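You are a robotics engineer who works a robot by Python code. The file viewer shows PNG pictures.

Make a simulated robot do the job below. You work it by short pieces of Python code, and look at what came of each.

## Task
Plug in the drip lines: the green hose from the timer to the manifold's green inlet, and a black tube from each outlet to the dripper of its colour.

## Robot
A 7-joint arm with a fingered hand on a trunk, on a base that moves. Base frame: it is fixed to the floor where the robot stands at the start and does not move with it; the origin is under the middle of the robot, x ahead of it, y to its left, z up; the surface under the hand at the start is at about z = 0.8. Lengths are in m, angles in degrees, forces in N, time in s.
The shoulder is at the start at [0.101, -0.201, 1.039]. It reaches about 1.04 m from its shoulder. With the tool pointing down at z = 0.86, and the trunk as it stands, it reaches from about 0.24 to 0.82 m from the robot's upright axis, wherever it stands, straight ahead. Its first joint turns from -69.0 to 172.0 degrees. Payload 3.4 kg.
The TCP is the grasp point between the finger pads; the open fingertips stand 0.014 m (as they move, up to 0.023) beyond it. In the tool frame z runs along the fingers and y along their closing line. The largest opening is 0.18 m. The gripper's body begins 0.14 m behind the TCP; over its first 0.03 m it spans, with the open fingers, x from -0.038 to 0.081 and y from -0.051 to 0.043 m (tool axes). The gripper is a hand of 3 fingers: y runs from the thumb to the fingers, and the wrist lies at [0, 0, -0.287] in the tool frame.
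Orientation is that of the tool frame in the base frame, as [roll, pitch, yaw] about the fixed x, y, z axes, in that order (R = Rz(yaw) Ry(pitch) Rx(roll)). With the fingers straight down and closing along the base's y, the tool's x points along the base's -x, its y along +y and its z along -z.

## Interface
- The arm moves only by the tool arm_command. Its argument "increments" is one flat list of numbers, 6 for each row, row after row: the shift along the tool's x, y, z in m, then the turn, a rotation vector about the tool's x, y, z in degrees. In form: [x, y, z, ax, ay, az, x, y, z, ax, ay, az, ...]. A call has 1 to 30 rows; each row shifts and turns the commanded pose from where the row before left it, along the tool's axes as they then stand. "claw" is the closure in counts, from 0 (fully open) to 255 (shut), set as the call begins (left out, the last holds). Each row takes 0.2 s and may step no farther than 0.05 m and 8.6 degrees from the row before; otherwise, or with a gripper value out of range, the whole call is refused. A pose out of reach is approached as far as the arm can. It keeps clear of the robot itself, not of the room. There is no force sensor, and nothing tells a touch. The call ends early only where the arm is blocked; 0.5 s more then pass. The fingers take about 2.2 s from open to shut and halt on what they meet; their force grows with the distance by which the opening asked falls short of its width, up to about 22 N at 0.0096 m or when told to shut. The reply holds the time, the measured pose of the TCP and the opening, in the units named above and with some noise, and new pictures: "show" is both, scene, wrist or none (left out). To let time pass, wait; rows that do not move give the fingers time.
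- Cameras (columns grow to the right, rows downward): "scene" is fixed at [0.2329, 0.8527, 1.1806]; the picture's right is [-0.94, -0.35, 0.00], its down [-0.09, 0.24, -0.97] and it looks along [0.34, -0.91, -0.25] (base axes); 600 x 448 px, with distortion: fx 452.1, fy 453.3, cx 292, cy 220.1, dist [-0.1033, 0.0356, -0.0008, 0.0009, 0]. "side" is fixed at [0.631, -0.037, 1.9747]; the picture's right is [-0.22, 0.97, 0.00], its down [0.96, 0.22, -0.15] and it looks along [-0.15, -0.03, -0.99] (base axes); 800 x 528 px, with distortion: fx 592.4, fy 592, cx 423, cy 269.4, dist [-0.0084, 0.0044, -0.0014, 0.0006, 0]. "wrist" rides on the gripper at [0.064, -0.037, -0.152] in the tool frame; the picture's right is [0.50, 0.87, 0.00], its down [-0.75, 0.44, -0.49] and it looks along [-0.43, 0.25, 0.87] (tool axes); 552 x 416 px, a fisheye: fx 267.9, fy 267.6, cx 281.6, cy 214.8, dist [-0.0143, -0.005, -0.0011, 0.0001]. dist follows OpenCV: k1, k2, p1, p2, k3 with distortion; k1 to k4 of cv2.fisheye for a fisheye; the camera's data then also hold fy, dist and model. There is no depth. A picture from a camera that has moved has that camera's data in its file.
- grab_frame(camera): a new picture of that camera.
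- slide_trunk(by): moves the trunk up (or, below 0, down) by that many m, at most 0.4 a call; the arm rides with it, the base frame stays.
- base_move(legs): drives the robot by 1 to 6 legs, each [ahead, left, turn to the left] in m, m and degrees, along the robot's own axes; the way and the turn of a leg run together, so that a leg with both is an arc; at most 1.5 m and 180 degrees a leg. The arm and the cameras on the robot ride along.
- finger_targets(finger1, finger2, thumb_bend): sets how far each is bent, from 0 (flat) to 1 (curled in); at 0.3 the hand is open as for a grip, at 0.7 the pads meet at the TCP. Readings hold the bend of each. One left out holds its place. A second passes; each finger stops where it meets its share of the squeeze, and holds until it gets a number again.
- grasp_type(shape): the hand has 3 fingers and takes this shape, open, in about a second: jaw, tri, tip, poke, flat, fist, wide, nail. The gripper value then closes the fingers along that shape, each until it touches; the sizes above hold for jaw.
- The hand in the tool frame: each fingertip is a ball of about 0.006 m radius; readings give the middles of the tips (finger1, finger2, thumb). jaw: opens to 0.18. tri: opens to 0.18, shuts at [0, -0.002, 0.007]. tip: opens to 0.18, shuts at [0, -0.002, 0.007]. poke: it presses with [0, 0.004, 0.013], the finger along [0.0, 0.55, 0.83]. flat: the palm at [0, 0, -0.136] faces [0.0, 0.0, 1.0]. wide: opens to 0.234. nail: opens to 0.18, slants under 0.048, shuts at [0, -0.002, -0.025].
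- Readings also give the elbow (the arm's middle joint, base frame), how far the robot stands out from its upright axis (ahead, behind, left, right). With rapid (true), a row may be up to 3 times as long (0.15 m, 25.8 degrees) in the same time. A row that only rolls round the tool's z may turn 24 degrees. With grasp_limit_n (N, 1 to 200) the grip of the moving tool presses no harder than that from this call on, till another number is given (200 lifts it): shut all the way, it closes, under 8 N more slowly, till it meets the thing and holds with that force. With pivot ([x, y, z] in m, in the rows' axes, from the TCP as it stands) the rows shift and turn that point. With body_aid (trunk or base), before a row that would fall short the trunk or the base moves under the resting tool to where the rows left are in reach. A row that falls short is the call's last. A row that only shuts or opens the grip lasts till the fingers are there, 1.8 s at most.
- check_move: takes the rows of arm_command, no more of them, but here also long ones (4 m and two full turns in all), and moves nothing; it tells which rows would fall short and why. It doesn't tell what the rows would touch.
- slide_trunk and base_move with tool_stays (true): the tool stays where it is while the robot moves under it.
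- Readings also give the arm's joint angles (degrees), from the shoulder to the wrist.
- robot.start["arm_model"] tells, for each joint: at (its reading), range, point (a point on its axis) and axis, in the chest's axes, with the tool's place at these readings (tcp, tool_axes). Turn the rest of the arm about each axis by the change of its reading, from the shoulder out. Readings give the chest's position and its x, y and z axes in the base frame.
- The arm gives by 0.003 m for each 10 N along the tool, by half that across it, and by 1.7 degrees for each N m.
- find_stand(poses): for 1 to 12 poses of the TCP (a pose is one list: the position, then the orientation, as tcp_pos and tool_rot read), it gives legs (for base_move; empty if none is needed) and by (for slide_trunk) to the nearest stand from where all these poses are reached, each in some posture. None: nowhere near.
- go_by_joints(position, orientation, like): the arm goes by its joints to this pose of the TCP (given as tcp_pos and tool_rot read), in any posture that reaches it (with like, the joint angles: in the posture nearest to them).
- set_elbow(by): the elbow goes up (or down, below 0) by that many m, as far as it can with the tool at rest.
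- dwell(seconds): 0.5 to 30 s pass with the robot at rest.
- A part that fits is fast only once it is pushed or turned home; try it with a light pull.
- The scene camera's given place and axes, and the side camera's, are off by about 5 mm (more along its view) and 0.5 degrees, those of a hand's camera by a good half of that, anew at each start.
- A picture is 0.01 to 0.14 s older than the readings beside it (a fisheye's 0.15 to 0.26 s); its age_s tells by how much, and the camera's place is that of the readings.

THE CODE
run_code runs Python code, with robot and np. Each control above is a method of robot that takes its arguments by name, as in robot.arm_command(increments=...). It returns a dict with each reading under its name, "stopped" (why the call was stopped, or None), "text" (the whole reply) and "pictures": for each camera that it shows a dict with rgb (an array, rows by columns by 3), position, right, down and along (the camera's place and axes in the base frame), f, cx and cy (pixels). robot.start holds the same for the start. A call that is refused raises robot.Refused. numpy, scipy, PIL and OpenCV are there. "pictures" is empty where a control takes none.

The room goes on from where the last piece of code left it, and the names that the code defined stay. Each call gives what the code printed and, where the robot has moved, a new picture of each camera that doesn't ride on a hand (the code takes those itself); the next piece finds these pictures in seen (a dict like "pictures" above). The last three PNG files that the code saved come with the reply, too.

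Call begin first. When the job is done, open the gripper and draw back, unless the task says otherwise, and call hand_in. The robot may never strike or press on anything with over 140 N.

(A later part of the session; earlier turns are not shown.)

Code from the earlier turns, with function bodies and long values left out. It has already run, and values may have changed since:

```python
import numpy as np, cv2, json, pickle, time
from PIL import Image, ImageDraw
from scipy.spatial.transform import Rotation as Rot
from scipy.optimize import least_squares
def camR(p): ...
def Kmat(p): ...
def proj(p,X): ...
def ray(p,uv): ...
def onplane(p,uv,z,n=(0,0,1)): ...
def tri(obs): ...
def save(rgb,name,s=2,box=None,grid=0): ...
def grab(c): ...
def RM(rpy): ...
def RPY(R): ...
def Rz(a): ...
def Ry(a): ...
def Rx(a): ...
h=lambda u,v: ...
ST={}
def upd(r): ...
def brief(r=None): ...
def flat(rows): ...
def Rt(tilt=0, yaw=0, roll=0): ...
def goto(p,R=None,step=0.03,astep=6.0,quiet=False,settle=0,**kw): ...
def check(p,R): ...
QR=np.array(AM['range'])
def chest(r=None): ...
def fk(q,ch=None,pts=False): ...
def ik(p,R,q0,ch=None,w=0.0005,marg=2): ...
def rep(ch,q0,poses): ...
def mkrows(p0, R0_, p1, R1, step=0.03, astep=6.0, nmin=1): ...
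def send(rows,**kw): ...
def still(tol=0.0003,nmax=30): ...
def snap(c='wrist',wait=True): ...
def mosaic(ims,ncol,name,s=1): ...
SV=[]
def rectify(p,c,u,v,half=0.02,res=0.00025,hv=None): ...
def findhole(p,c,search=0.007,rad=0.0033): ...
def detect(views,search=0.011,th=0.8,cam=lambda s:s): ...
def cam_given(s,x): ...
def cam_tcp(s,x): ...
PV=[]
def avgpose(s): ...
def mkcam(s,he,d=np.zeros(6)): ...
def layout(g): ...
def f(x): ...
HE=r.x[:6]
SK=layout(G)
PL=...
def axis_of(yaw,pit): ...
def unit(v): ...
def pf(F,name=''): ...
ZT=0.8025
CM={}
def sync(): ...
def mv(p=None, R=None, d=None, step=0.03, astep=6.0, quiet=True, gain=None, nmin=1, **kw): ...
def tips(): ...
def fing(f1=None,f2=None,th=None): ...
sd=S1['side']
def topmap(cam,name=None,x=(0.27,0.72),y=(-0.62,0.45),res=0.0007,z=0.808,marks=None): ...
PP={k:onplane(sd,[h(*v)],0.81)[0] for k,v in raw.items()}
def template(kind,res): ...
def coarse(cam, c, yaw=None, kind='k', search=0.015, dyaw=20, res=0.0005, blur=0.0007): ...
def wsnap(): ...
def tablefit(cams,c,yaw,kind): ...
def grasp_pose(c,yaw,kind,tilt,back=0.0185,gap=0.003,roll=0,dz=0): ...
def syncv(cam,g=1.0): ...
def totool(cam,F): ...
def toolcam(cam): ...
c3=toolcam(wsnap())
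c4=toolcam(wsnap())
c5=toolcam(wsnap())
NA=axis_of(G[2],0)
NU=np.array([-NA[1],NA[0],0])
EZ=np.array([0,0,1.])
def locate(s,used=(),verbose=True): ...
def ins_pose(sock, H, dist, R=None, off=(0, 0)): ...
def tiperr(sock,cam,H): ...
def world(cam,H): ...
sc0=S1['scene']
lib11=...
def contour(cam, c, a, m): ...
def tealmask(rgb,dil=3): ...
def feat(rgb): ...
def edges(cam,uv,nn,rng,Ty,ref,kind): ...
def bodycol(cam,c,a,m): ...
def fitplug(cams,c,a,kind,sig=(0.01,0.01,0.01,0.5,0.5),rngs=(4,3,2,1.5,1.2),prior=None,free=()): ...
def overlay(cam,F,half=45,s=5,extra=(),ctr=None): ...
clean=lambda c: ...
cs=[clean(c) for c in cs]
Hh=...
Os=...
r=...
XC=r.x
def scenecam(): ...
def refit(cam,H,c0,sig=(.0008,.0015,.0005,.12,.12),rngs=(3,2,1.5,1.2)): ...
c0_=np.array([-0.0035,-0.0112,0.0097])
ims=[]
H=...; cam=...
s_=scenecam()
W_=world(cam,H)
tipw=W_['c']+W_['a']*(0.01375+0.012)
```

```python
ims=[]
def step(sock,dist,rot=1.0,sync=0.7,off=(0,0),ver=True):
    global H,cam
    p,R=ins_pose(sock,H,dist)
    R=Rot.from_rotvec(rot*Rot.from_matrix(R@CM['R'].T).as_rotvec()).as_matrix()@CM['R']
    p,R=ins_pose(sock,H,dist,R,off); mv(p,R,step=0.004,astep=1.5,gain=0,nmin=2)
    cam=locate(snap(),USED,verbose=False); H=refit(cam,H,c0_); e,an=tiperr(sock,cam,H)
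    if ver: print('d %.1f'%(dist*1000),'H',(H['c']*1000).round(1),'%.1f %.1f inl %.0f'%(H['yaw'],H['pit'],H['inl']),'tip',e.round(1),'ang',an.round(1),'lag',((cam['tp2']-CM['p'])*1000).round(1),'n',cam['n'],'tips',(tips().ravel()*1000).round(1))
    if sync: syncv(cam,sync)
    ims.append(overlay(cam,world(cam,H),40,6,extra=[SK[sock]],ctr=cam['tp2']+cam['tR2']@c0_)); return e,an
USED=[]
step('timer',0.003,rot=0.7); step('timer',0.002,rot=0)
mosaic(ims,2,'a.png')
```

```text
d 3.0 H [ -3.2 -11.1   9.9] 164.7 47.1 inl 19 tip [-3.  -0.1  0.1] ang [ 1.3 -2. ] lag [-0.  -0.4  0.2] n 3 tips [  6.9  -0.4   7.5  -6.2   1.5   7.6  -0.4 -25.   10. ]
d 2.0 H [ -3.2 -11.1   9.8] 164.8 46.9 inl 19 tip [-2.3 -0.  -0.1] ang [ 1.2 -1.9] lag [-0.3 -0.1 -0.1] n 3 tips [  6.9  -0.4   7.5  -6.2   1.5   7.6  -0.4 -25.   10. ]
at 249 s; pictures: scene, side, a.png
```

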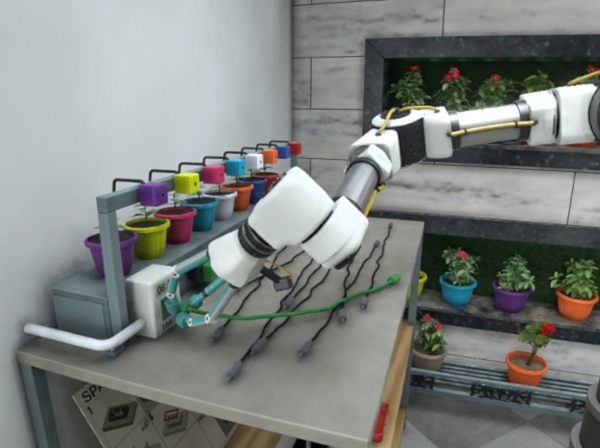

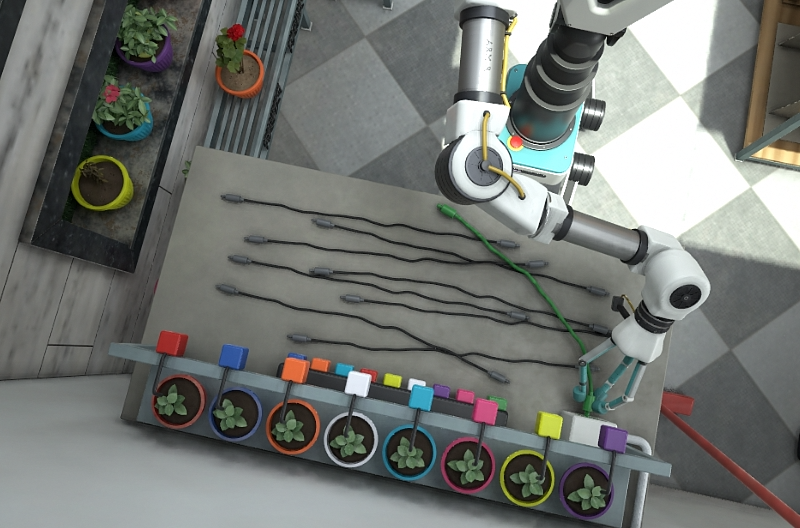

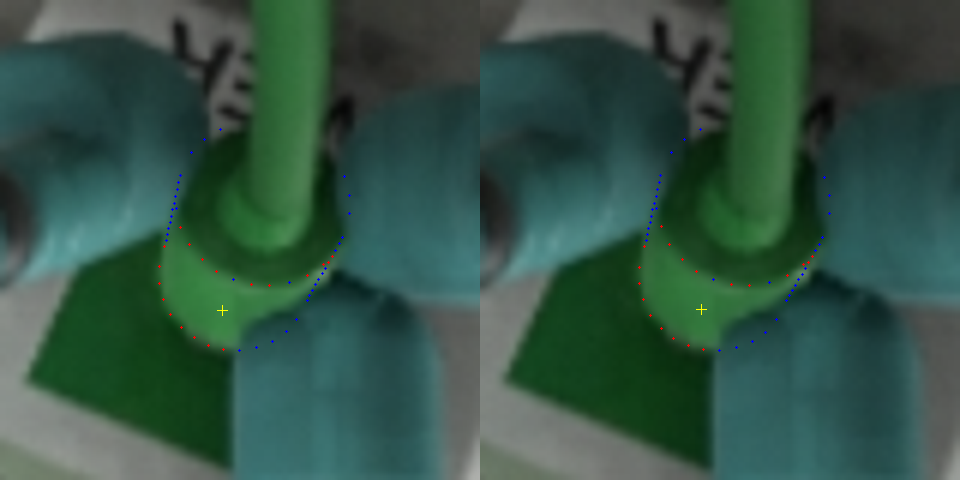

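```python
ims=[]
def push(sock,d,lat=(0,0),ver=True):
    global H,cam
    mv(d=NA*d+NU*lat[0]+EZ*lat[1],step=0.003,gain=0,nmin=2)
    cam=locate(snap(),USED+[sock],verbose=False); H=refit(cam,H,c0_,sig=(.002,.002,.001,.12,.12)); e,an=tiperr(sock,cam,H); lag=(cam['tp2']-CM['p'])*1000
    if ver: print('H',(H['c']*1000).round(1),'%.1f %.1f inl %.0f'%(H['yaw'],H['pit'],H['inl']),'tip',e.round(1),'ang',an.round(1),'lag',lag.round(1),'n',cam['n'],'tips',(tips().ravel()*1000).round(1))
    ims.append(overlay(cam,world(cam,H),40,5,extra=[SK[sock]],ctr=cam['tp2']+cam['tR2']@c0_)); return e,an,lag
for i in range(4):
    e,an,lag=push('timer',0.003)
    if lag[0]<-2 or abs(an).max()>7: break
mosaic(ims,4,'a.png')
```

```text
H [ -2.5 -10.9  10.2] 166.6 43.6 inl 17 tip [0.5 0.1 1.8] ang [0.6 1.6] lag [-0.1  0.2  1. ] n 3 tips [  7.7  -0.1   7.   -3.9   2.5   6.4  -0.7 -25.5  10.6]
H [ -2.2 -11.1   9.9] 165.9 42.7 inl 19 tip [1.5 0.3 2. ] ang [1.1 2.4] lag [-1.6  0.2  0.9] n 3 tips [  9.5  -1.1   6.9  -3.9   2.5   6.4  -0.7 -25.5  10.6]
H [ -2.1 -11.6   9.8] 166.3 42.4 inl 21 tip [3.  0.3 2. ] ang [0.9 2.6] lag [-2.9  0.7  0.8] n 2 tips [  9.5  -1.1   6.9  -3.9   2.5   6.4  -0.7 -25.5  10.6]
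at 254 s; pictures: scene, side, a.png
```

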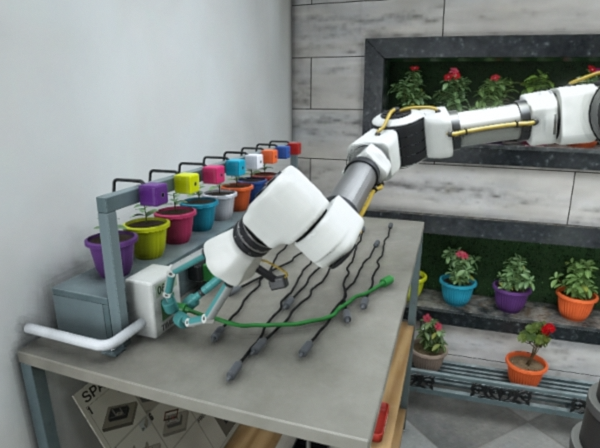

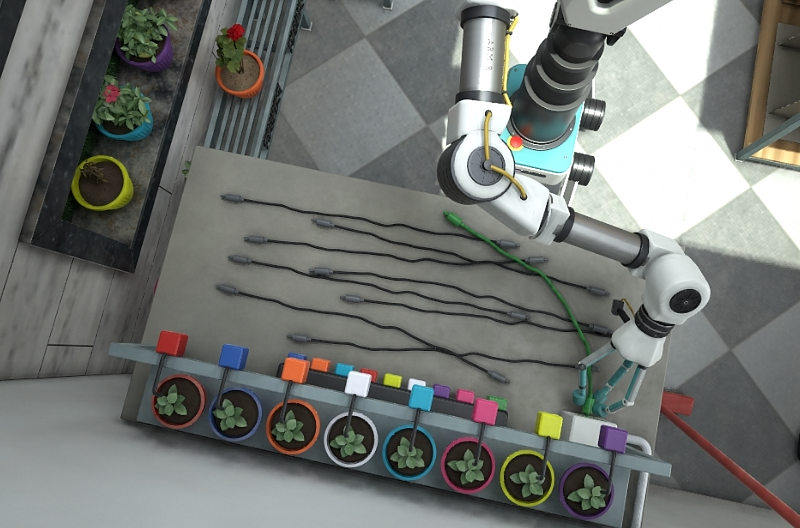

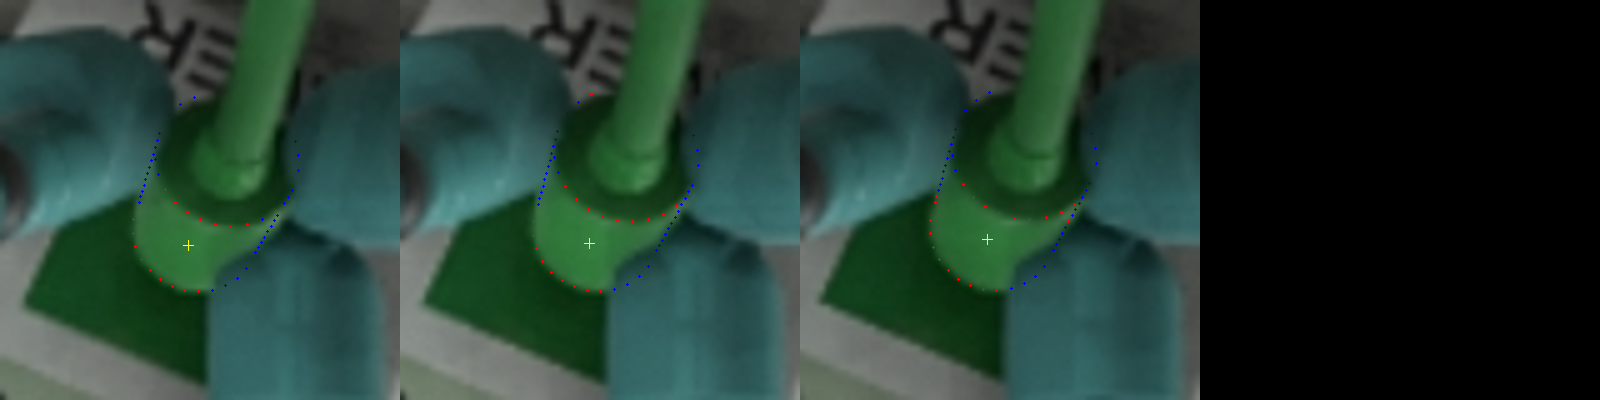

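```python
ims=[]
for i in range(4):
    e,an,lag=push('timer',0.002)
    if lag[0]<-6.5 or abs(an).max()>7: break
mosaic(ims,4,'a.png')
sdc=dict(grab('side')); s_=scenecam(); W_=world(cam,H); tipw=W_['c']+W_['a']*(0.01375+0.012)
mosaic([overlay(s_,W_,30,10,extra=[SK['timer'],tipw],ctr=tipw),overlay(sdc,None,30,10,ctr=tipw)],2,'b.png')
```

```text
H [ -2.  -11.8  10. ] 165.9 41.9 inl 20 tip [4.3 0.1 1.8] ang [1.3 3. ] lag [-3.6  0.5  0.6] n 2 tips [  9.5  -1.1   6.9  -2.6   1.    5.5   0.1 -25.6  10.9]
H [ -1.8 -12.1  10.1] 165.6 41.4 inl 21 tip [ 5.8 -0.1  1.4] ang [1.5 3.4] lag [-3.9  0.6  0.3] n 2 tips [  8.3  -2.2   7.   -2.6   1.    5.5   0.1 -25.6  10.9]
H [ -1.5 -12.3  10.3] 165.4 40.3 inl 19 tip [6.9 0.4 1.5] ang [1.7 4.4] lag [-4.6  1.1  0.3] n 2 tips [  9.6  -1.7   6.8  -2.6   0.1   5.4   0.1 -25.6  10.9]
H [ -1.1 -12.4  10. ] 165.3 40.1 inl 22 tip [7.7 0.2 1.4] ang [1.9 4.5] lag [-5.4  1.   0.2] n 2 tips [ 10.   -2.9   7.3  -1.    0.    4.5   0.1 -25.6  10.9]
at 259 s; pictures: scene, side, a.png, b.png
```

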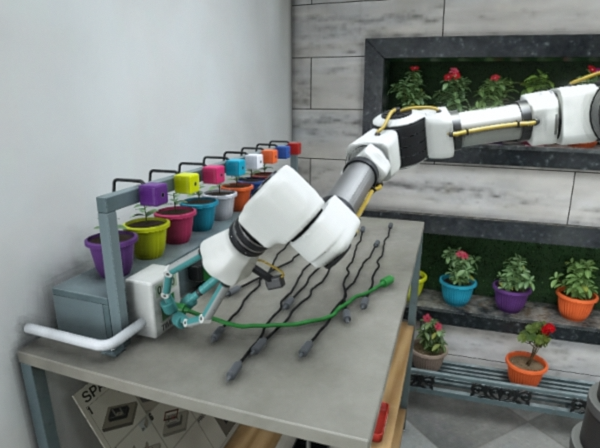

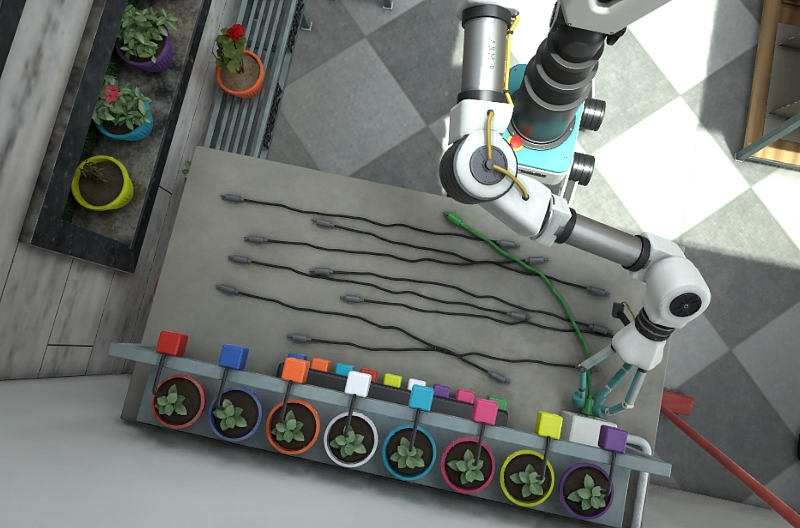

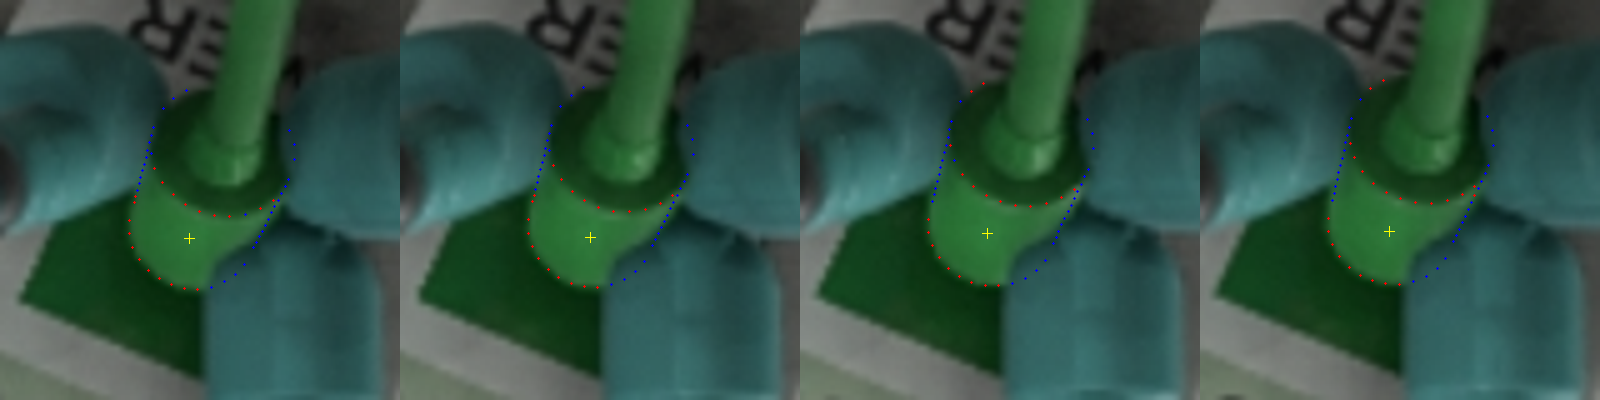

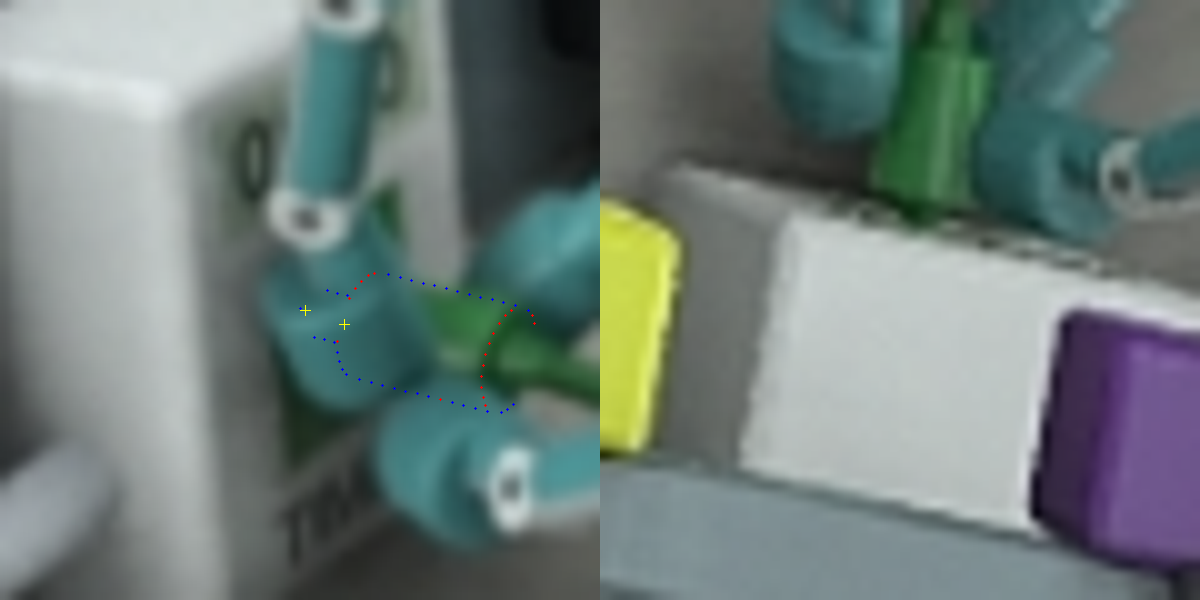

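```python
ims=[]; im2=[]
def sidegap(sock,name=None,half=0.03,res=0.00015):
    sv=cam_given(dict(grab('side')),globals().get('XS',np.zeros(6)))
    return rectify(sv,SK[sock]-NA*0.015,-NU,-NA,half*0.8,res,half)
for i in range(4):
    e,an,lag=push('timer',0.002); im2.append(sidegap('timer'))
    if lag[0]<-9 or abs(an).max()>8: break
mosaic(ims,4,'a.png'); mosaic(im2,4,'b.png')
```

```text
H [ -0.4 -13.    9.9] 165.9 39.9 inl 24 tip [8.4 0.4 1.3] ang [1.4 4.6] lag [-6.   1.8  0.5] n 2 tips [ 11.4  -3.1   6.9   0.3  -0.6   4.2  -0.3 -27.4  11. ]
H [ -1.5 -11.6  10.3] 158.6 41.2 inl 16 tip [15.   1.3 -0.6] ang [6.6 2.8] lag [-2.6 -0.8 -1.2] n 2 tips [  4.6   2.9   7.2  -5.7   3.9   6.4   0.7 -22.5  11.5]
H [ -1.1 -11.8  10.2] 158.3 40.8 inl 16 tip [15.2  1.6 -0.5] ang [6.8 3.1] lag [-4.  -0.5 -1. ] n 2 tips [  6.1   2.5   6.7  -5.8   3.    6.1  -0.1 -24.4  10.8]
H [ -0.8 -12.6  10.2] 159.1 42.5 inl 14 tip [15.8  1.3 -0.6] ang [5.8 1.5] lag [-5.2  0.5 -0.1] n 2 tips [  5.6   1.5   7.5  -4.9   2.3   4.8  -0.1 -24.4  10.8]
at 265 s; pictures: scene, side, a.png, b.png
```

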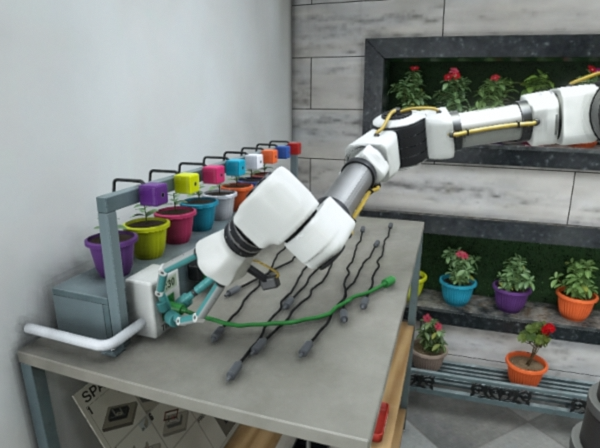

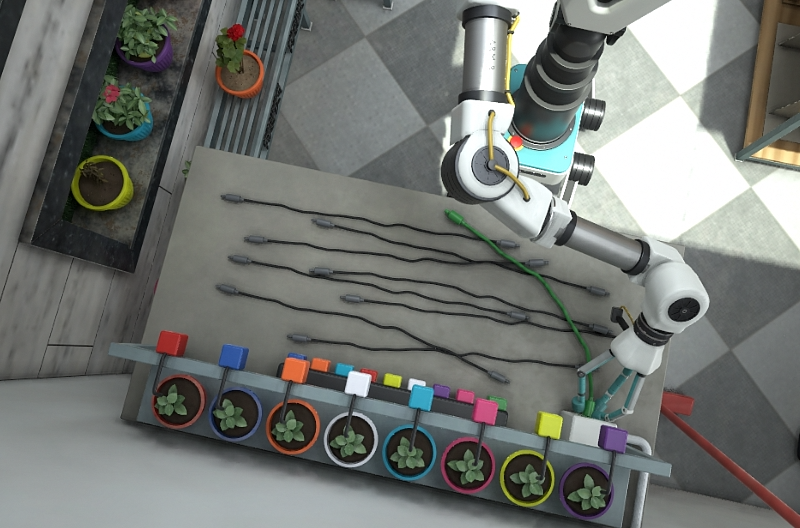

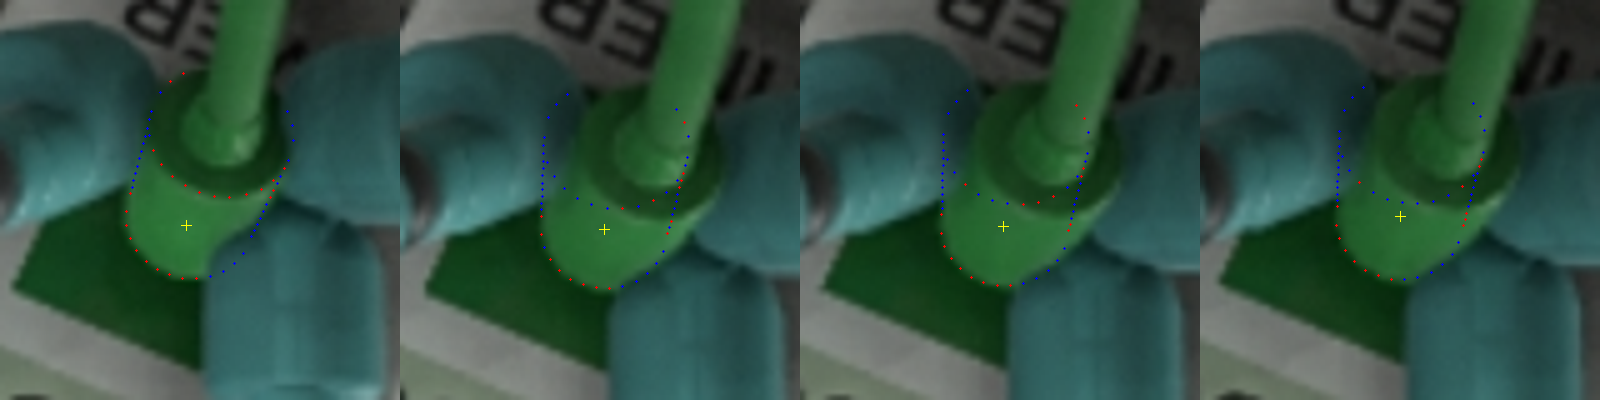

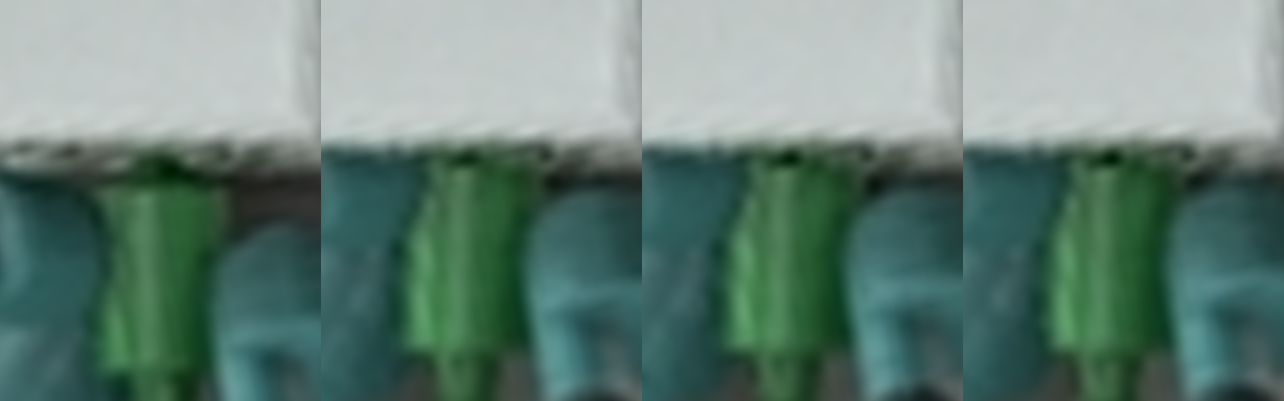

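```python
ims=[]; im2=[]
for d in (-0.006,-0.003):
    e,an,lag=push('timer',d); im2.append(sidegap('timer'))
mv(d=NA*0.002,gain=0)
fing(th=0.60); mv(d=CM['R']@[0,0.003,0],nmin=2,gain=0)
mv(d=CM['R']@[0,0,-0.02]+[0,0,0.012],step=0.008,gain=0); im2.append(sidegap('timer'))
mv(d=[-0.03,0,0.04],step=0.015); im2.append(sidegap('timer'))
cam=locate(snap(),['timer'])
m=PL['g']; Fs=fitplug([cam],SK['timer']-NA*m['L']/2,NA,'g',sig=(.003,.0003,.0003,.02,.02),rngs=(3,2,1.5)); pf(Fs); print('gap mm',((SK['timer']-Fs['c'])@NA-m['L']/2)*1000)
mosaic(im2,4,'b.png'); save(overlay(cam,Fs,45,7,extra=[SK['timer']]),'a.png',1)
```

```text
H [ -1.2 -12.5   9.9] 155.2 39.9 inl 16 tip [14.1  2.6  0.3] ang [9.5 3.3] lag [-0.8  0.  -0.5] n 2 tips [  4.9   2.2   7.6  -6.7   3.2   6.5  -0.1 -24.4  10.8]
H [ -0.8 -12.5  10.1] 155.1 36.0 inl 16 tip [12.7  3.3  1.9] ang [10.7  7.1] lag [ 1.2  0.3 -0.3] n 2 tips [  3.6   2.6   6.8  -8.1   3.    5.8  -0.1 -23.6  11.1]
loc ['m_green', 'm_pink', 'm_purple', 'm_white', 'd_purple', 'd_yellow', 'd_pink'] d [-0.6 -0.2 -0.3 -0.1  0.  -0.4] res px 0.05
 c [0.6579 0.2829 0.8446] yaw -0.3 pit 1.8 sd [0.52 0.08 0.28] [0.4 0.4] inl 32
gap mm 0.6413873171477215
at 274 s; pictures: scene, side, b.png, a.png
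```

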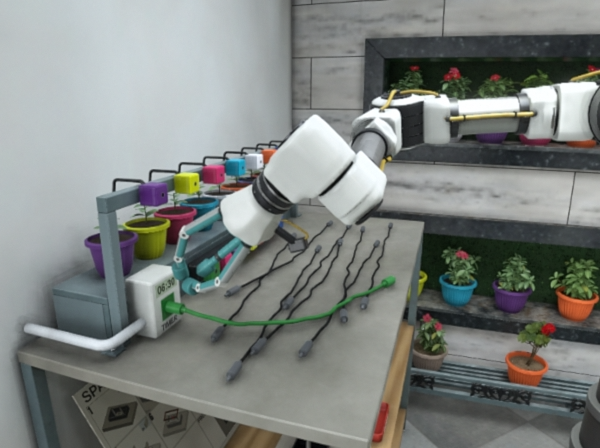

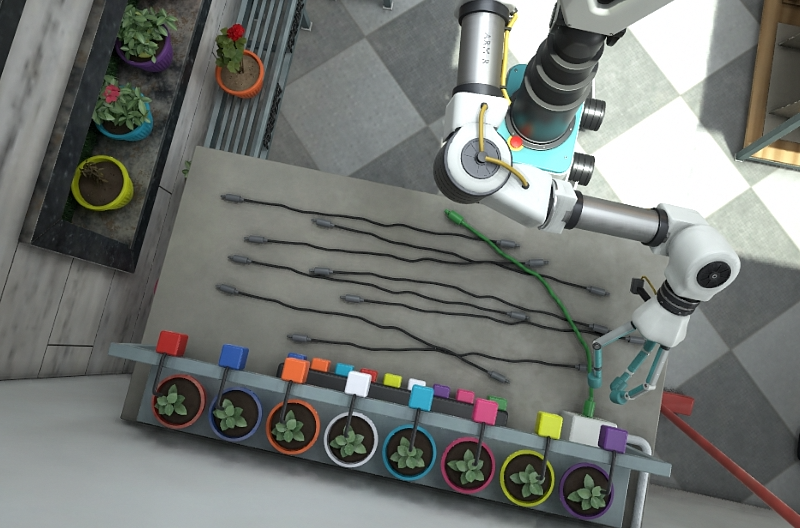

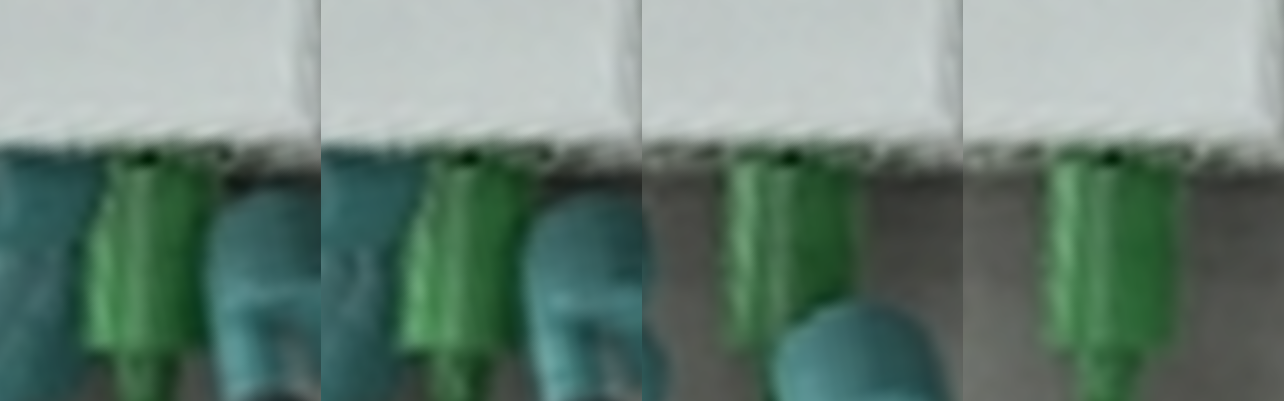

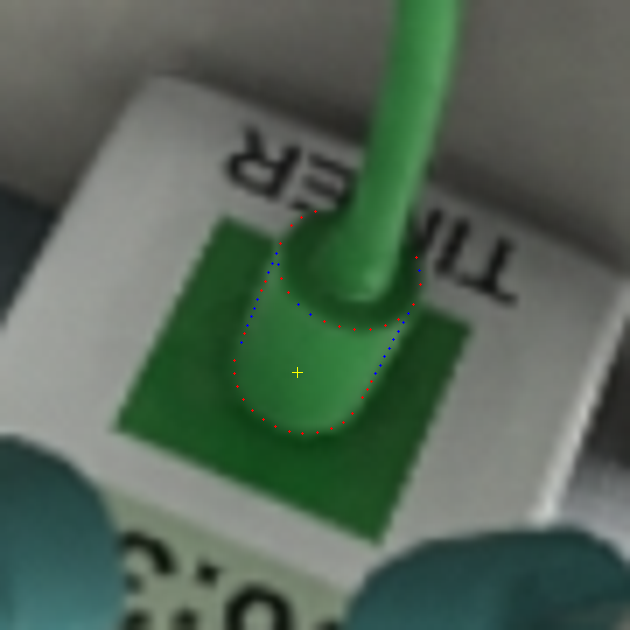

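```python
USED=['timer']
cs_all=[clean(mkcam(s,HE)) for s in SV+PV]
A=[];B=[];PLUG={}
for k,v in PP.items():
    kind='g' if k[0]=='G' else 'k'
    sc,c,y=coarse(sd,v,90 if k[-1]=='+' else -90,kind,search=0.006,blur=0.0015)
    cams=[]
    for cm in cs_all:
        g=c+[0.007,0.002,0]; u=proj(cm,g)[0]
        if np.linalg.norm(g-cm['position'])<0.36 and np.hypot(u[0]-281,u[1]-215)<250 and 25<u[1]<390:
            s2,c2,y2=coarse(cm,g,y,kind,search=0.008,dyaw=6)
            if s2>0.68: cams.append((cm,c2,y2))
    if len(cams)>=2 and sc>0.6:
        F=tablefit([x[0] for x in cams],np.median([x[1] for x in cams],0),np.median([x[2] for x in cams]),kind)
        A.append(proj(sd,c)[0]); B.append(F['c']); print(k,round(float(sc),2),c[:2],y,len(cams),F['c'],round(F['yaw'],1),round(F['inl']))
    PLUG[k]=(c,y)
A=np.array(A);B=np.array(B)
r=least_squares(lambda x:np.r_[(proj(cam_given(sd,x),B)-A).ravel()/0.4,x[:3]/0.007,x[3:]/0.009],np.zeros(6),loss='soft_l1',x_scale=0.001); XS=r.x; print(XS,(r.fun[:-6]*.4).round(1))
def sidecam(): return cam_given(dict(grab('side')),XS)
sdc=cam_given(sd,XS)
PLUG={k:(onplane(sdc,proj(sd,c),c[2])[0],y) for k,(c,y) in PLUG.items()}
topmap(sidecam(),'a.png')
```

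```text
T1+ 0.74 [0.373  0.0697] 86 2 [0.3836 0.0689 0.8092] 90.4 24
T2+ 0.76 [0.4259 0.2626] 80 4 [0.4325 0.2566 0.8092] 80.5 13
T8+ 0.71 [0.5783 0.2664] 92 4 [0.5787 0.2599 0.8091] 100.4 19
G+ 0.77 [0.3605 0.2255] 88 3 [0.3688 0.2266 0.8115] 87.3 37
[ 0.0009  0.0032  0.037   0.004  -0.0018  0.0032] [-0.4  0.6  0.1 -0.2 -0.2 -1.   3.3  0.3]
at 274 s; pictures: a.png
```

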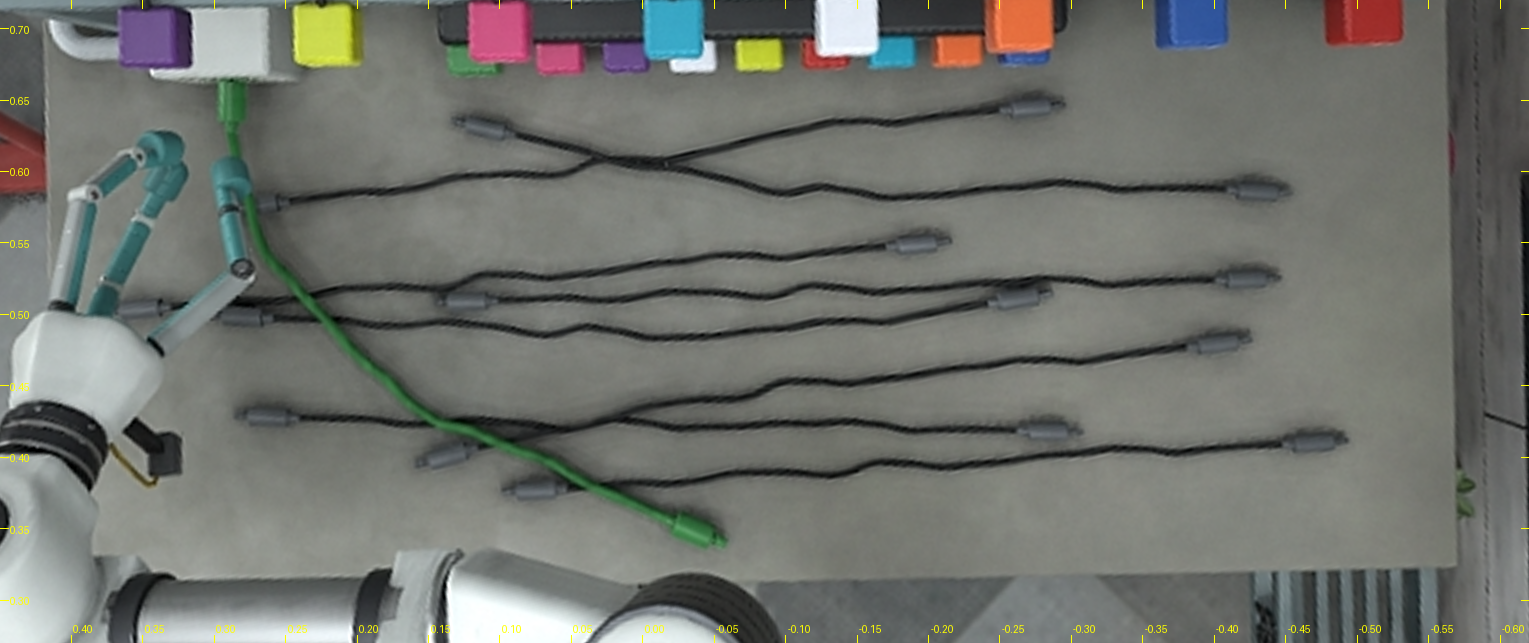

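```python
lib12 = r'''
def coarse(cam,c,yaw=None,kind='k',search=0.015,dyaw=20,res=0.0005):
    m=PL[kind]; z=ZT+m['R']; c=np.array([c[0],c[1],z]); half=search+0.036
    im=rectify(cam,c,[1,0,0],[0,1,0],half,res).astype(np.float32); f=feat(im)
    g=(np.clip(-f[...,0],0,0.6) if kind=='g' else np.clip(f[...,1]-0.5*f[...,0],-0.08,0.08)*(im[...,1]>55)-0.05*(im[...,1]<=55)).astype(np.float32)
    tm=tealmask(im.astype(np.uint8),5); g[tm]=np.median(g)
    n=70; yy,xx=np.mgrid[-n:n+1,-n:n+1]*res; best=(-1e9,); h=m['L']/2
    for y in (np.arange(0,360,4) if yaw is None else yaw+np.arange(-dyaw,dyaw+1,2)):
        s=xx*np.cos(np.radians(y))+yy*np.sin(np.radians(y)); t=abs(-xx*np.sin(np.radians(y))+yy*np.cos(np.radians(y)))
        I=((s<-h)&(s>-h-(0.02 if kind=='g' else m['Lt']))&(t<m['rt']))|((abs(s)<=h)&(t<m['R']))|((s>h)&(s<h+m['Lb'])&(t<m['rb']))
        W=(t<m['R']+0.006)&(abs(s)<0.032)&~I
        T=(I/I.sum()-W/W.sum()).astype(np.float32)
        M=cv2.matchTemplate(g,T,cv2.TM_CCORR); j,i=np.unravel_index(M.argmax(),M.shape)
        if M[j,i]>best[0]: best=(float(M[j,i]),c+[(i+n)*res-half,(j+n)*res-half,0],float(y))
    return best
'''
open('lib12.py','w').write(lib12); exec(lib12)
sd=clean(sd)
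A=[];B=[];PLUG={}
for k,v in PP.items():
    kind='g' if k[0]=='G' else 'k'
    sc,c,y=coarse(sd,v,90 if k[-1]=='+' else -90,kind,search=0.008)
    cams=[]
    for cm in cs_all:
        g=c+[0.008,-0.002,0]; u=proj(cm,g)[0]
        if np.linalg.norm(g-cm['position'])<0.36 and np.hypot(u[0]-281,u[1]-215)<255 and 20<u[1]<395:
            s2,c2,y2=coarse(cm,g,y,kind,search=0.008,dyaw=6)
            if s2>0.05: cams.append((cm,c2,y2))
    print(k,round(sc,3),(c-v)[:2],y,end=' ')
    if len(cams)>=1 and k not in('T3+',):
        F=tablefit([x[0] for x in cams],np.median([x[1] for x in cams],0),np.median([x[2] for x in cams]),kind)
        A.append(proj(sd,c)[0]); B.append(F['c']); print(len(cams),F['c'],F['c'][:2]-c[:2],round(F['yaw'],1),round(F['inl']),end='')
    print(); PLUG[k]=(c,y)
A=np.array(A);B=np.array(B)
r=least_squares(lambda x:np.r_[(proj(cam_given(sd,x),B)-A).ravel()/0.4,x[:3]/0.007,x[3:]/0.009],np.zeros(6),loss='soft_l1',x_scale=0.001); XS=r.x; print(XS,(r.fun[:-6]*.4).round(1))
sdc=cam_given(sd,XS)
PLUG={k:(onplane(sdc,proj(sd,c),c[2])[0],y) for k,(c,y) in PLUG.items()}
topmap(sidecam(),'a.png')
```

```text
T1- 0.078 [-0.003  -0.0005] -88.0 
T1+ 0.091 [-0.001 -0.001] 94.0 2 [0.3784 0.0758 0.8087] [0.0104 0.0011] 91.5 22
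T2- 0.084 [0.0005 0.0015] -92.0 1 [ 0.42   -0.289   0.8092] [0.0104 0.0048] -90.9 42
T2+ 0.074 [-0.0005 -0.0005] 88.0 4 [0.4312 0.2669 0.8088] [ 0.0098 -0.0012] 87.2 33
T3- 0.085 [-0.0025 -0.001 ] -84.0 
T3+ 0.043 [-0.0005 -0.0025] 100.0 
T4- 0.079 [-0.0015  0.0005] -88.0 
T4+ 0.076 [-0.001 -0.002] 92.0 6 [0.514  0.1241 0.8082] [ 0.0096 -0.0001] 91.2 29
T5- 0.085 [-0.003  -0.0005] -82.0 2 [ 0.5148 -0.2708  0.8091] [0.0103 0.0028] -80.4 31
T5+ 0.08 [-0.001  -0.0005] 86.0 6 [0.5028 0.2856 0.8087] [ 0.0091 -0.001 ] 87.9 33
T6- 0.08 [-0.0005  0.    ] -86.0 3 [ 0.5529 -0.1995  0.8093] [0.0083 0.0007] -85.8 36
T6+ 0.073 [-0.0015  0.    ] 94.0 2 [0.5078 0.3575 0.8092] [ 0.0085 -0.0033] 95.0 46
T7- 0.079 [-0.0005  0.0005] -94.0 1 [ 0.5892 -0.4409  0.8092] [0.0081 0.0051] -95.0 48
T7+ 0.077 [-0.0005  0.0015] 78.0 5 [0.6375 0.1103 0.8085] [ 0.0083 -0.0005] 76.7 29
T8- 0.087 [-0.0025  0.    ] -86.0 3 [ 0.6519 -0.281   0.8091] [0.0096 0.0013] -92.6 19
T8+ 0.08 [-0.001   0.0015] 98.0 4 [0.5823 0.2734 0.8087] [ 0.008  -0.0015] 99.0 30
G- 0.464 [0.     0.0025] -94.0 
G+ 0.443 [ 0.0005 -0.0055] 88.0 4 [0.3688 0.2266 0.8114] [ 0.0103 -0.0003] 87.3 30
[-0.0018  0.0032  0.0085  0.0055 -0.0008  0.0003] [ 0.5  0.1  0.7  0.2  0.1  0.  -0.   0.2 -0.2  0.4  0.2 -0.  -0.7 -0.5 -0.6 -0.5  0.4 -0.2 -0.2 -0.  -1.   0.5 -0.1 -0.4  0.5  0. ]
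at 274 s; pictures: a.png
```

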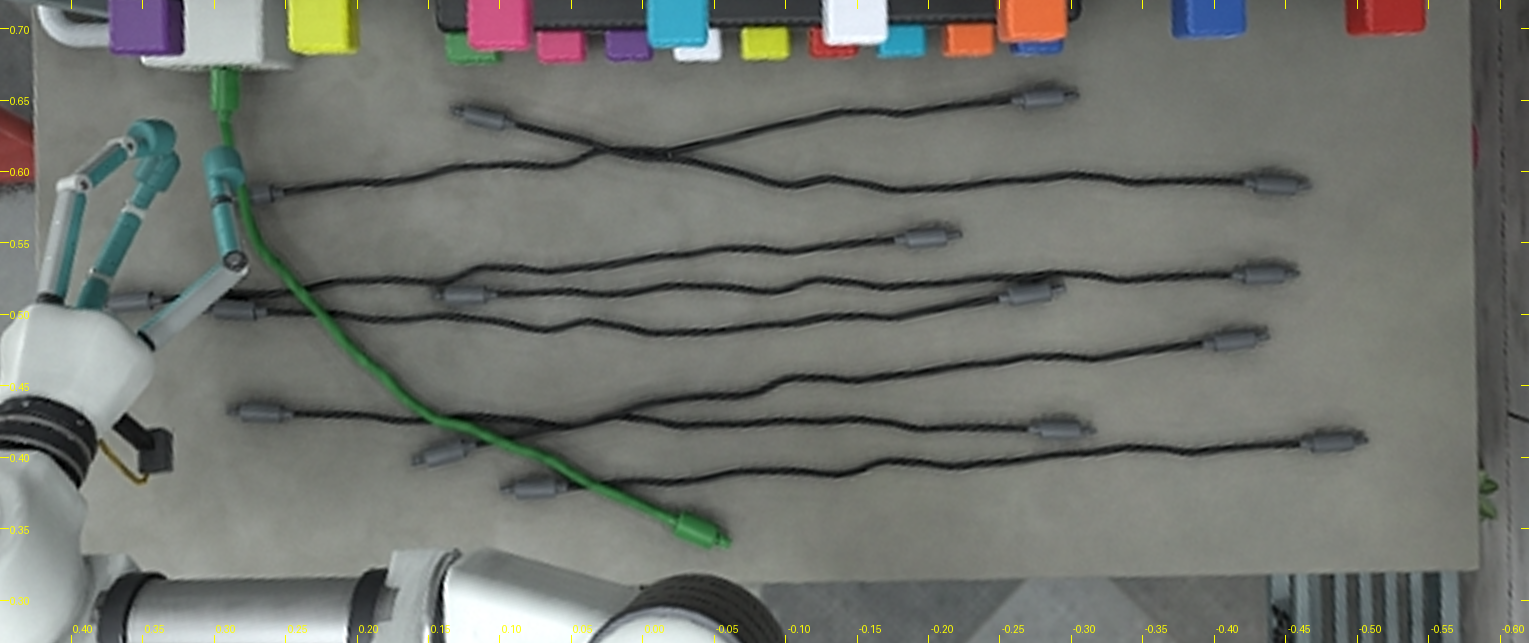

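```python
lib13 = r'''
def yawof(R):
    a=-R[:,0]; return np.degrees(np.arctan2(a[1],a[0]))
def tiltof(R): return np.degrees(np.arcsin(-R[2,0]))
def travel(p,tilt,yaw,roll=0,step=0.035,astep=7,**kw):
    # interpolate yaw linearly (never the short way round the back)
    y0=yawof(CM['R']); n=int(np.ceil(abs(yaw-y0)/150)); p0=CM['p'].copy(); t0=tiltof(CM['R'])
    for i in range(1,max(n,1)+1):
        s=i/max(n,1); mv(p0+(np.array(p)-p0)*s,Rt(t0+(tilt-t0)*s,y0+(yaw-y0)*s,roll*s),step=step,astep=astep,**kw)
def jm():
    q=np.array(ST['r']['joint angles']); return q,np.minimum(q-QR[:,0],QR[:,1]-q).min()
def hover(c,yaw,kind,tilt,roll=0,up=0.04,open_=None,via=0.93):
    global GP
    fing(0.70,0.70,open_ or (0.575 if kind=='g' else 0.60))
    c=np.array([c[0],c[1],ZT+PL[kind]['R']]); p,R=grasp_pose(c,yaw,kind,tilt,roll=roll)
    travel([p[0],p[1],via],tilt,yaw,roll); mv(p+[0,0,up],R,step=0.02)
    cam=clean(wsnap()); syncv(cam)
    sc,c2,y2=coarse(cam,c,yaw,kind,search=0.008,dyaw=10); F=tablefit([cam],c2,y2,kind); pf(F,'hover'); print('score %.3f'%sc,'shift',((F['c']-c)*1000).round(1),'J',jm(),'elbow',ST['r']['elbow'])
    GP=dict(F=F,kind=kind,tilt=tilt,roll=roll,cam=cam); return cam,F
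def grasp(back=0.0185,gap=0.003,lift=0.03,dz=0):
    global H,c0_,cam
    F=GP['F']; kind=GP['kind']; p,R=grasp_pose(F['c'],F['yaw'],kind,GP['tilt'],back,gap,GP['roll'],dz)
    mv(p+[0,0,0.016],R,step=0.012,gain=0); c1=clean(wsnap()); syncv(c1,0.5)
    c1=mkcam(c1,HE,np.r_[CM['p']-c1['tp2'],0,0,0])
    F=tablefit([c1],F['c'],F['yaw'],kind); p,R=grasp_pose(F['c'],F['yaw'],kind,GP['tilt'],back,gap,GP['roll'],dz)
    mv(p+[0,0,0.012],R,step=0.006,gain=0); mv(p,R,step=0.006,gain=0); c2=clean(wsnap()); print('down lag',((c2['tp2']-CM['p'])*1000).round(1))
    c2=mkcam(c2,HE,np.r_[(CM['p']-c2['tp2'])*0.6,0,0,0]); F2=tablefit([c2],F['c'],F['yaw'],kind); ct,at=totool(c2,F2)
    Ha=dict(F2); Ha['c'],Ha['a']=ct,at; print('in tool',(ct*1000).round(1),at.round(3),'inl %.0f'%F2['inl'],'tips',(tips().ravel()*1000).round(1))
    dy=ct[1]-(0.0033-PL[kind]['R']-0.006)+0.0004
    mv(d=R@[0,dy,0],nmin=2,gain=0); c0_=ct-[0,dy,0]+[0,0.0008,0.0003]
    fing(th=0.70); upd(robot.dwell(seconds=0.5)); c3=wsnap(); Hb=dict(Ha); Hb['c']=c0_; Hb=refit(c3,Hb,c0_); pf(Hb,'closed'); print('tips',(tips().ravel()*1000).round(1))
    mv(d=[0,0,lift],step=0.008,gain=0); cam=wsnap(); H=refit(cam,Hb,c0_); pf(H,'lifted'); print('tips',(tips().ravel()*1000).round(1),ST['r']['bend'])
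    return [overlay(toolcam(c),x,36,6,ctr=c0_) for c,x in((c2,Ha),(c3,Hb),(cam,H))]
'''
open('lib13.py','w').write(lib13); exec(lib13)
sc,c,y=coarse(sidecam(),[0.35,-0.037],-112,'g'); print(sc,c,y)
mv([0.55,0.28,0.96],Rt(22,0))
travel([0.45,0.1,0.96],22,-50)
cam,F=hover(c,y,'g',22)
save(cam['rgb'],'a.png',1.5); save(overlay(cam,F,50,6),'b.png',1)
```

```text
0.4562549591064453 [ 0.3505 -0.037   0.8115] -114.0
hover c [ 0.3521 -0.0354  0.8115] yaw -112.5 pit 0.4 sd [0.08 0.2  0.19] [0.3 0.4] inl 43
score 0.503 shift [ 1.6  1.6 -0. ] J (array([ 100.5,   35.1, -107.5,  121.9,   94.7,  -96.7,  110.2]), np.float64(18.299999999999997)) elbow [0.2873, -0.2648, 1.2264]
at 287 s; pictures: scene, side, a.png, b.png
```

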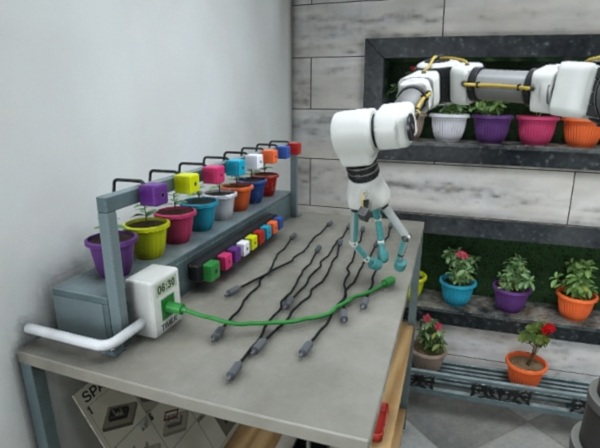

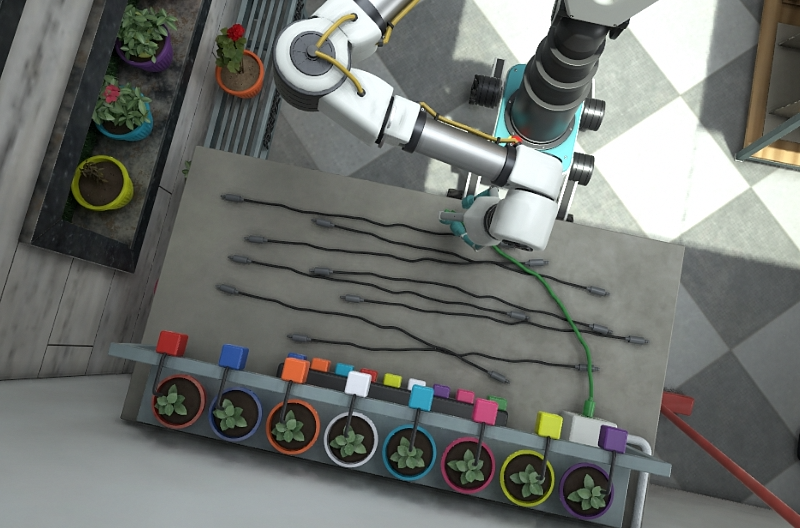

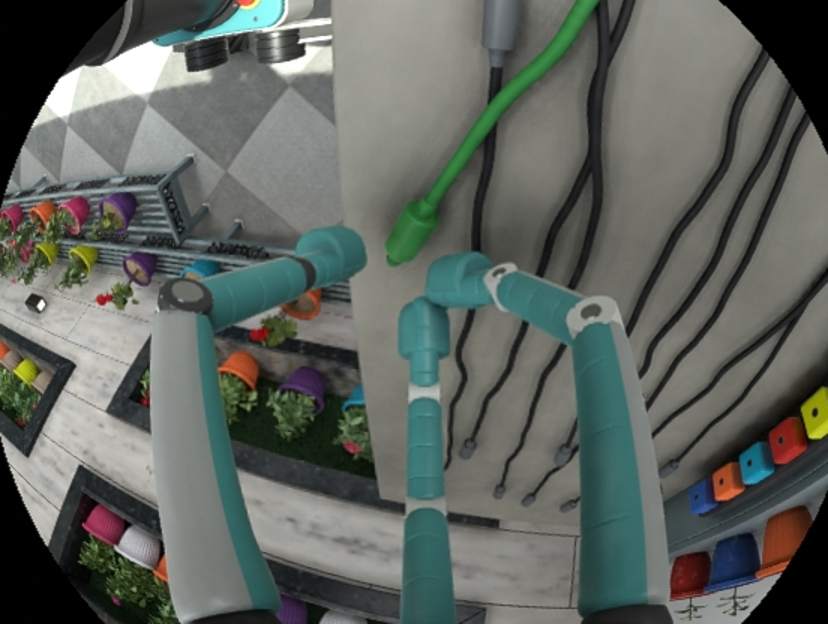

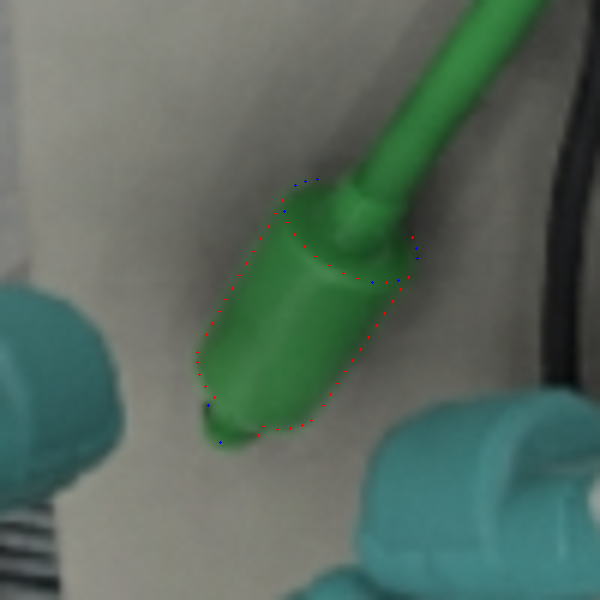

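```python
ims=grasp(lift=0.025)
travel([0.43,0.0,0.89],22,-80,step=0.025)
travel([0.54,0.08,0.89],22,-20,step=0.025)
cam=wsnap(); H=refit(cam,H,c0_); pf(H)
p,R=ins_pose('m_green',H,0.03); mv(p,R,step=0.015,astep=4)
cam=locate(snap(),USED); H=refit(cam,H,c0_); pf(H); print(tiperr('m_green',cam,H)); syncv(cam); print(jm(),tips())
ims.append(overlay(cam,world(cam,H),36,6,extra=[SK['m_green']]))
mosaic(ims,4,'a.png'); save(cam['rgb'],'b.png',1.5)
```

```text
down lag [-0.5  0.2 -0.6]
in tool [ -5.4 -14.1   8.7] [-0.928 -0.006  0.373] inl 36 tips [  6.1   4.1   8.3  -6.3   3.1   7.3   0.2 -35.8   7.2]
closed c [-0.0067 -0.0107  0.0088] yaw -174.0 pit 22.8 sd [0.26 0.14 0.47] [0.6 0.4] inl 16
tips [  7.3   1.1   7.5  -7.7   1.    8.3   0.1 -22.8  10. ]
lifted c [-0.0068 -0.0108  0.0089] yaw -173.3 pit 23.6 sd [0.25 0.11 0.46] [0.5 0.4] inl 20
tips [  7.3   1.1   7.5  -7.7   1.    8.3   0.1 -22.8  10. ] [0.7, 0.69, 0.66]
 c [-0.0066 -0.0113  0.0089] yaw -174.7 pit 24.9 sd [0.26 0.13 0.47] [0.5 0.4] inl 18
loc ['m_green', 'm_purple', 'm_white', 'm_yellow'] d [ 1.  -0.4  0.6 -0.3 -0.2  0.2] res px 0.06
 c [-0.0062 -0.0108  0.0089] yaw -176.3 pit 26.4 sd [0.25 0.14 0.47] [0.6 0.4] inl 15
(array([-29.3435,   1.9004,  -0.7221]), array([ 1.6712, -1.4553]))
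(array([  99.6,   23.7, -113.4,  102.3,   63.5,  -62.8,   -7.3]), np.float64(33.599999999999994)) [[ 0.0071 -0.0014  0.0067]
 [-0.0077  0.001   0.0083]
 [ 0.0001 -0.0228  0.01  ]]
at 305 s; pictures: scene, side, a.png, b.png
```

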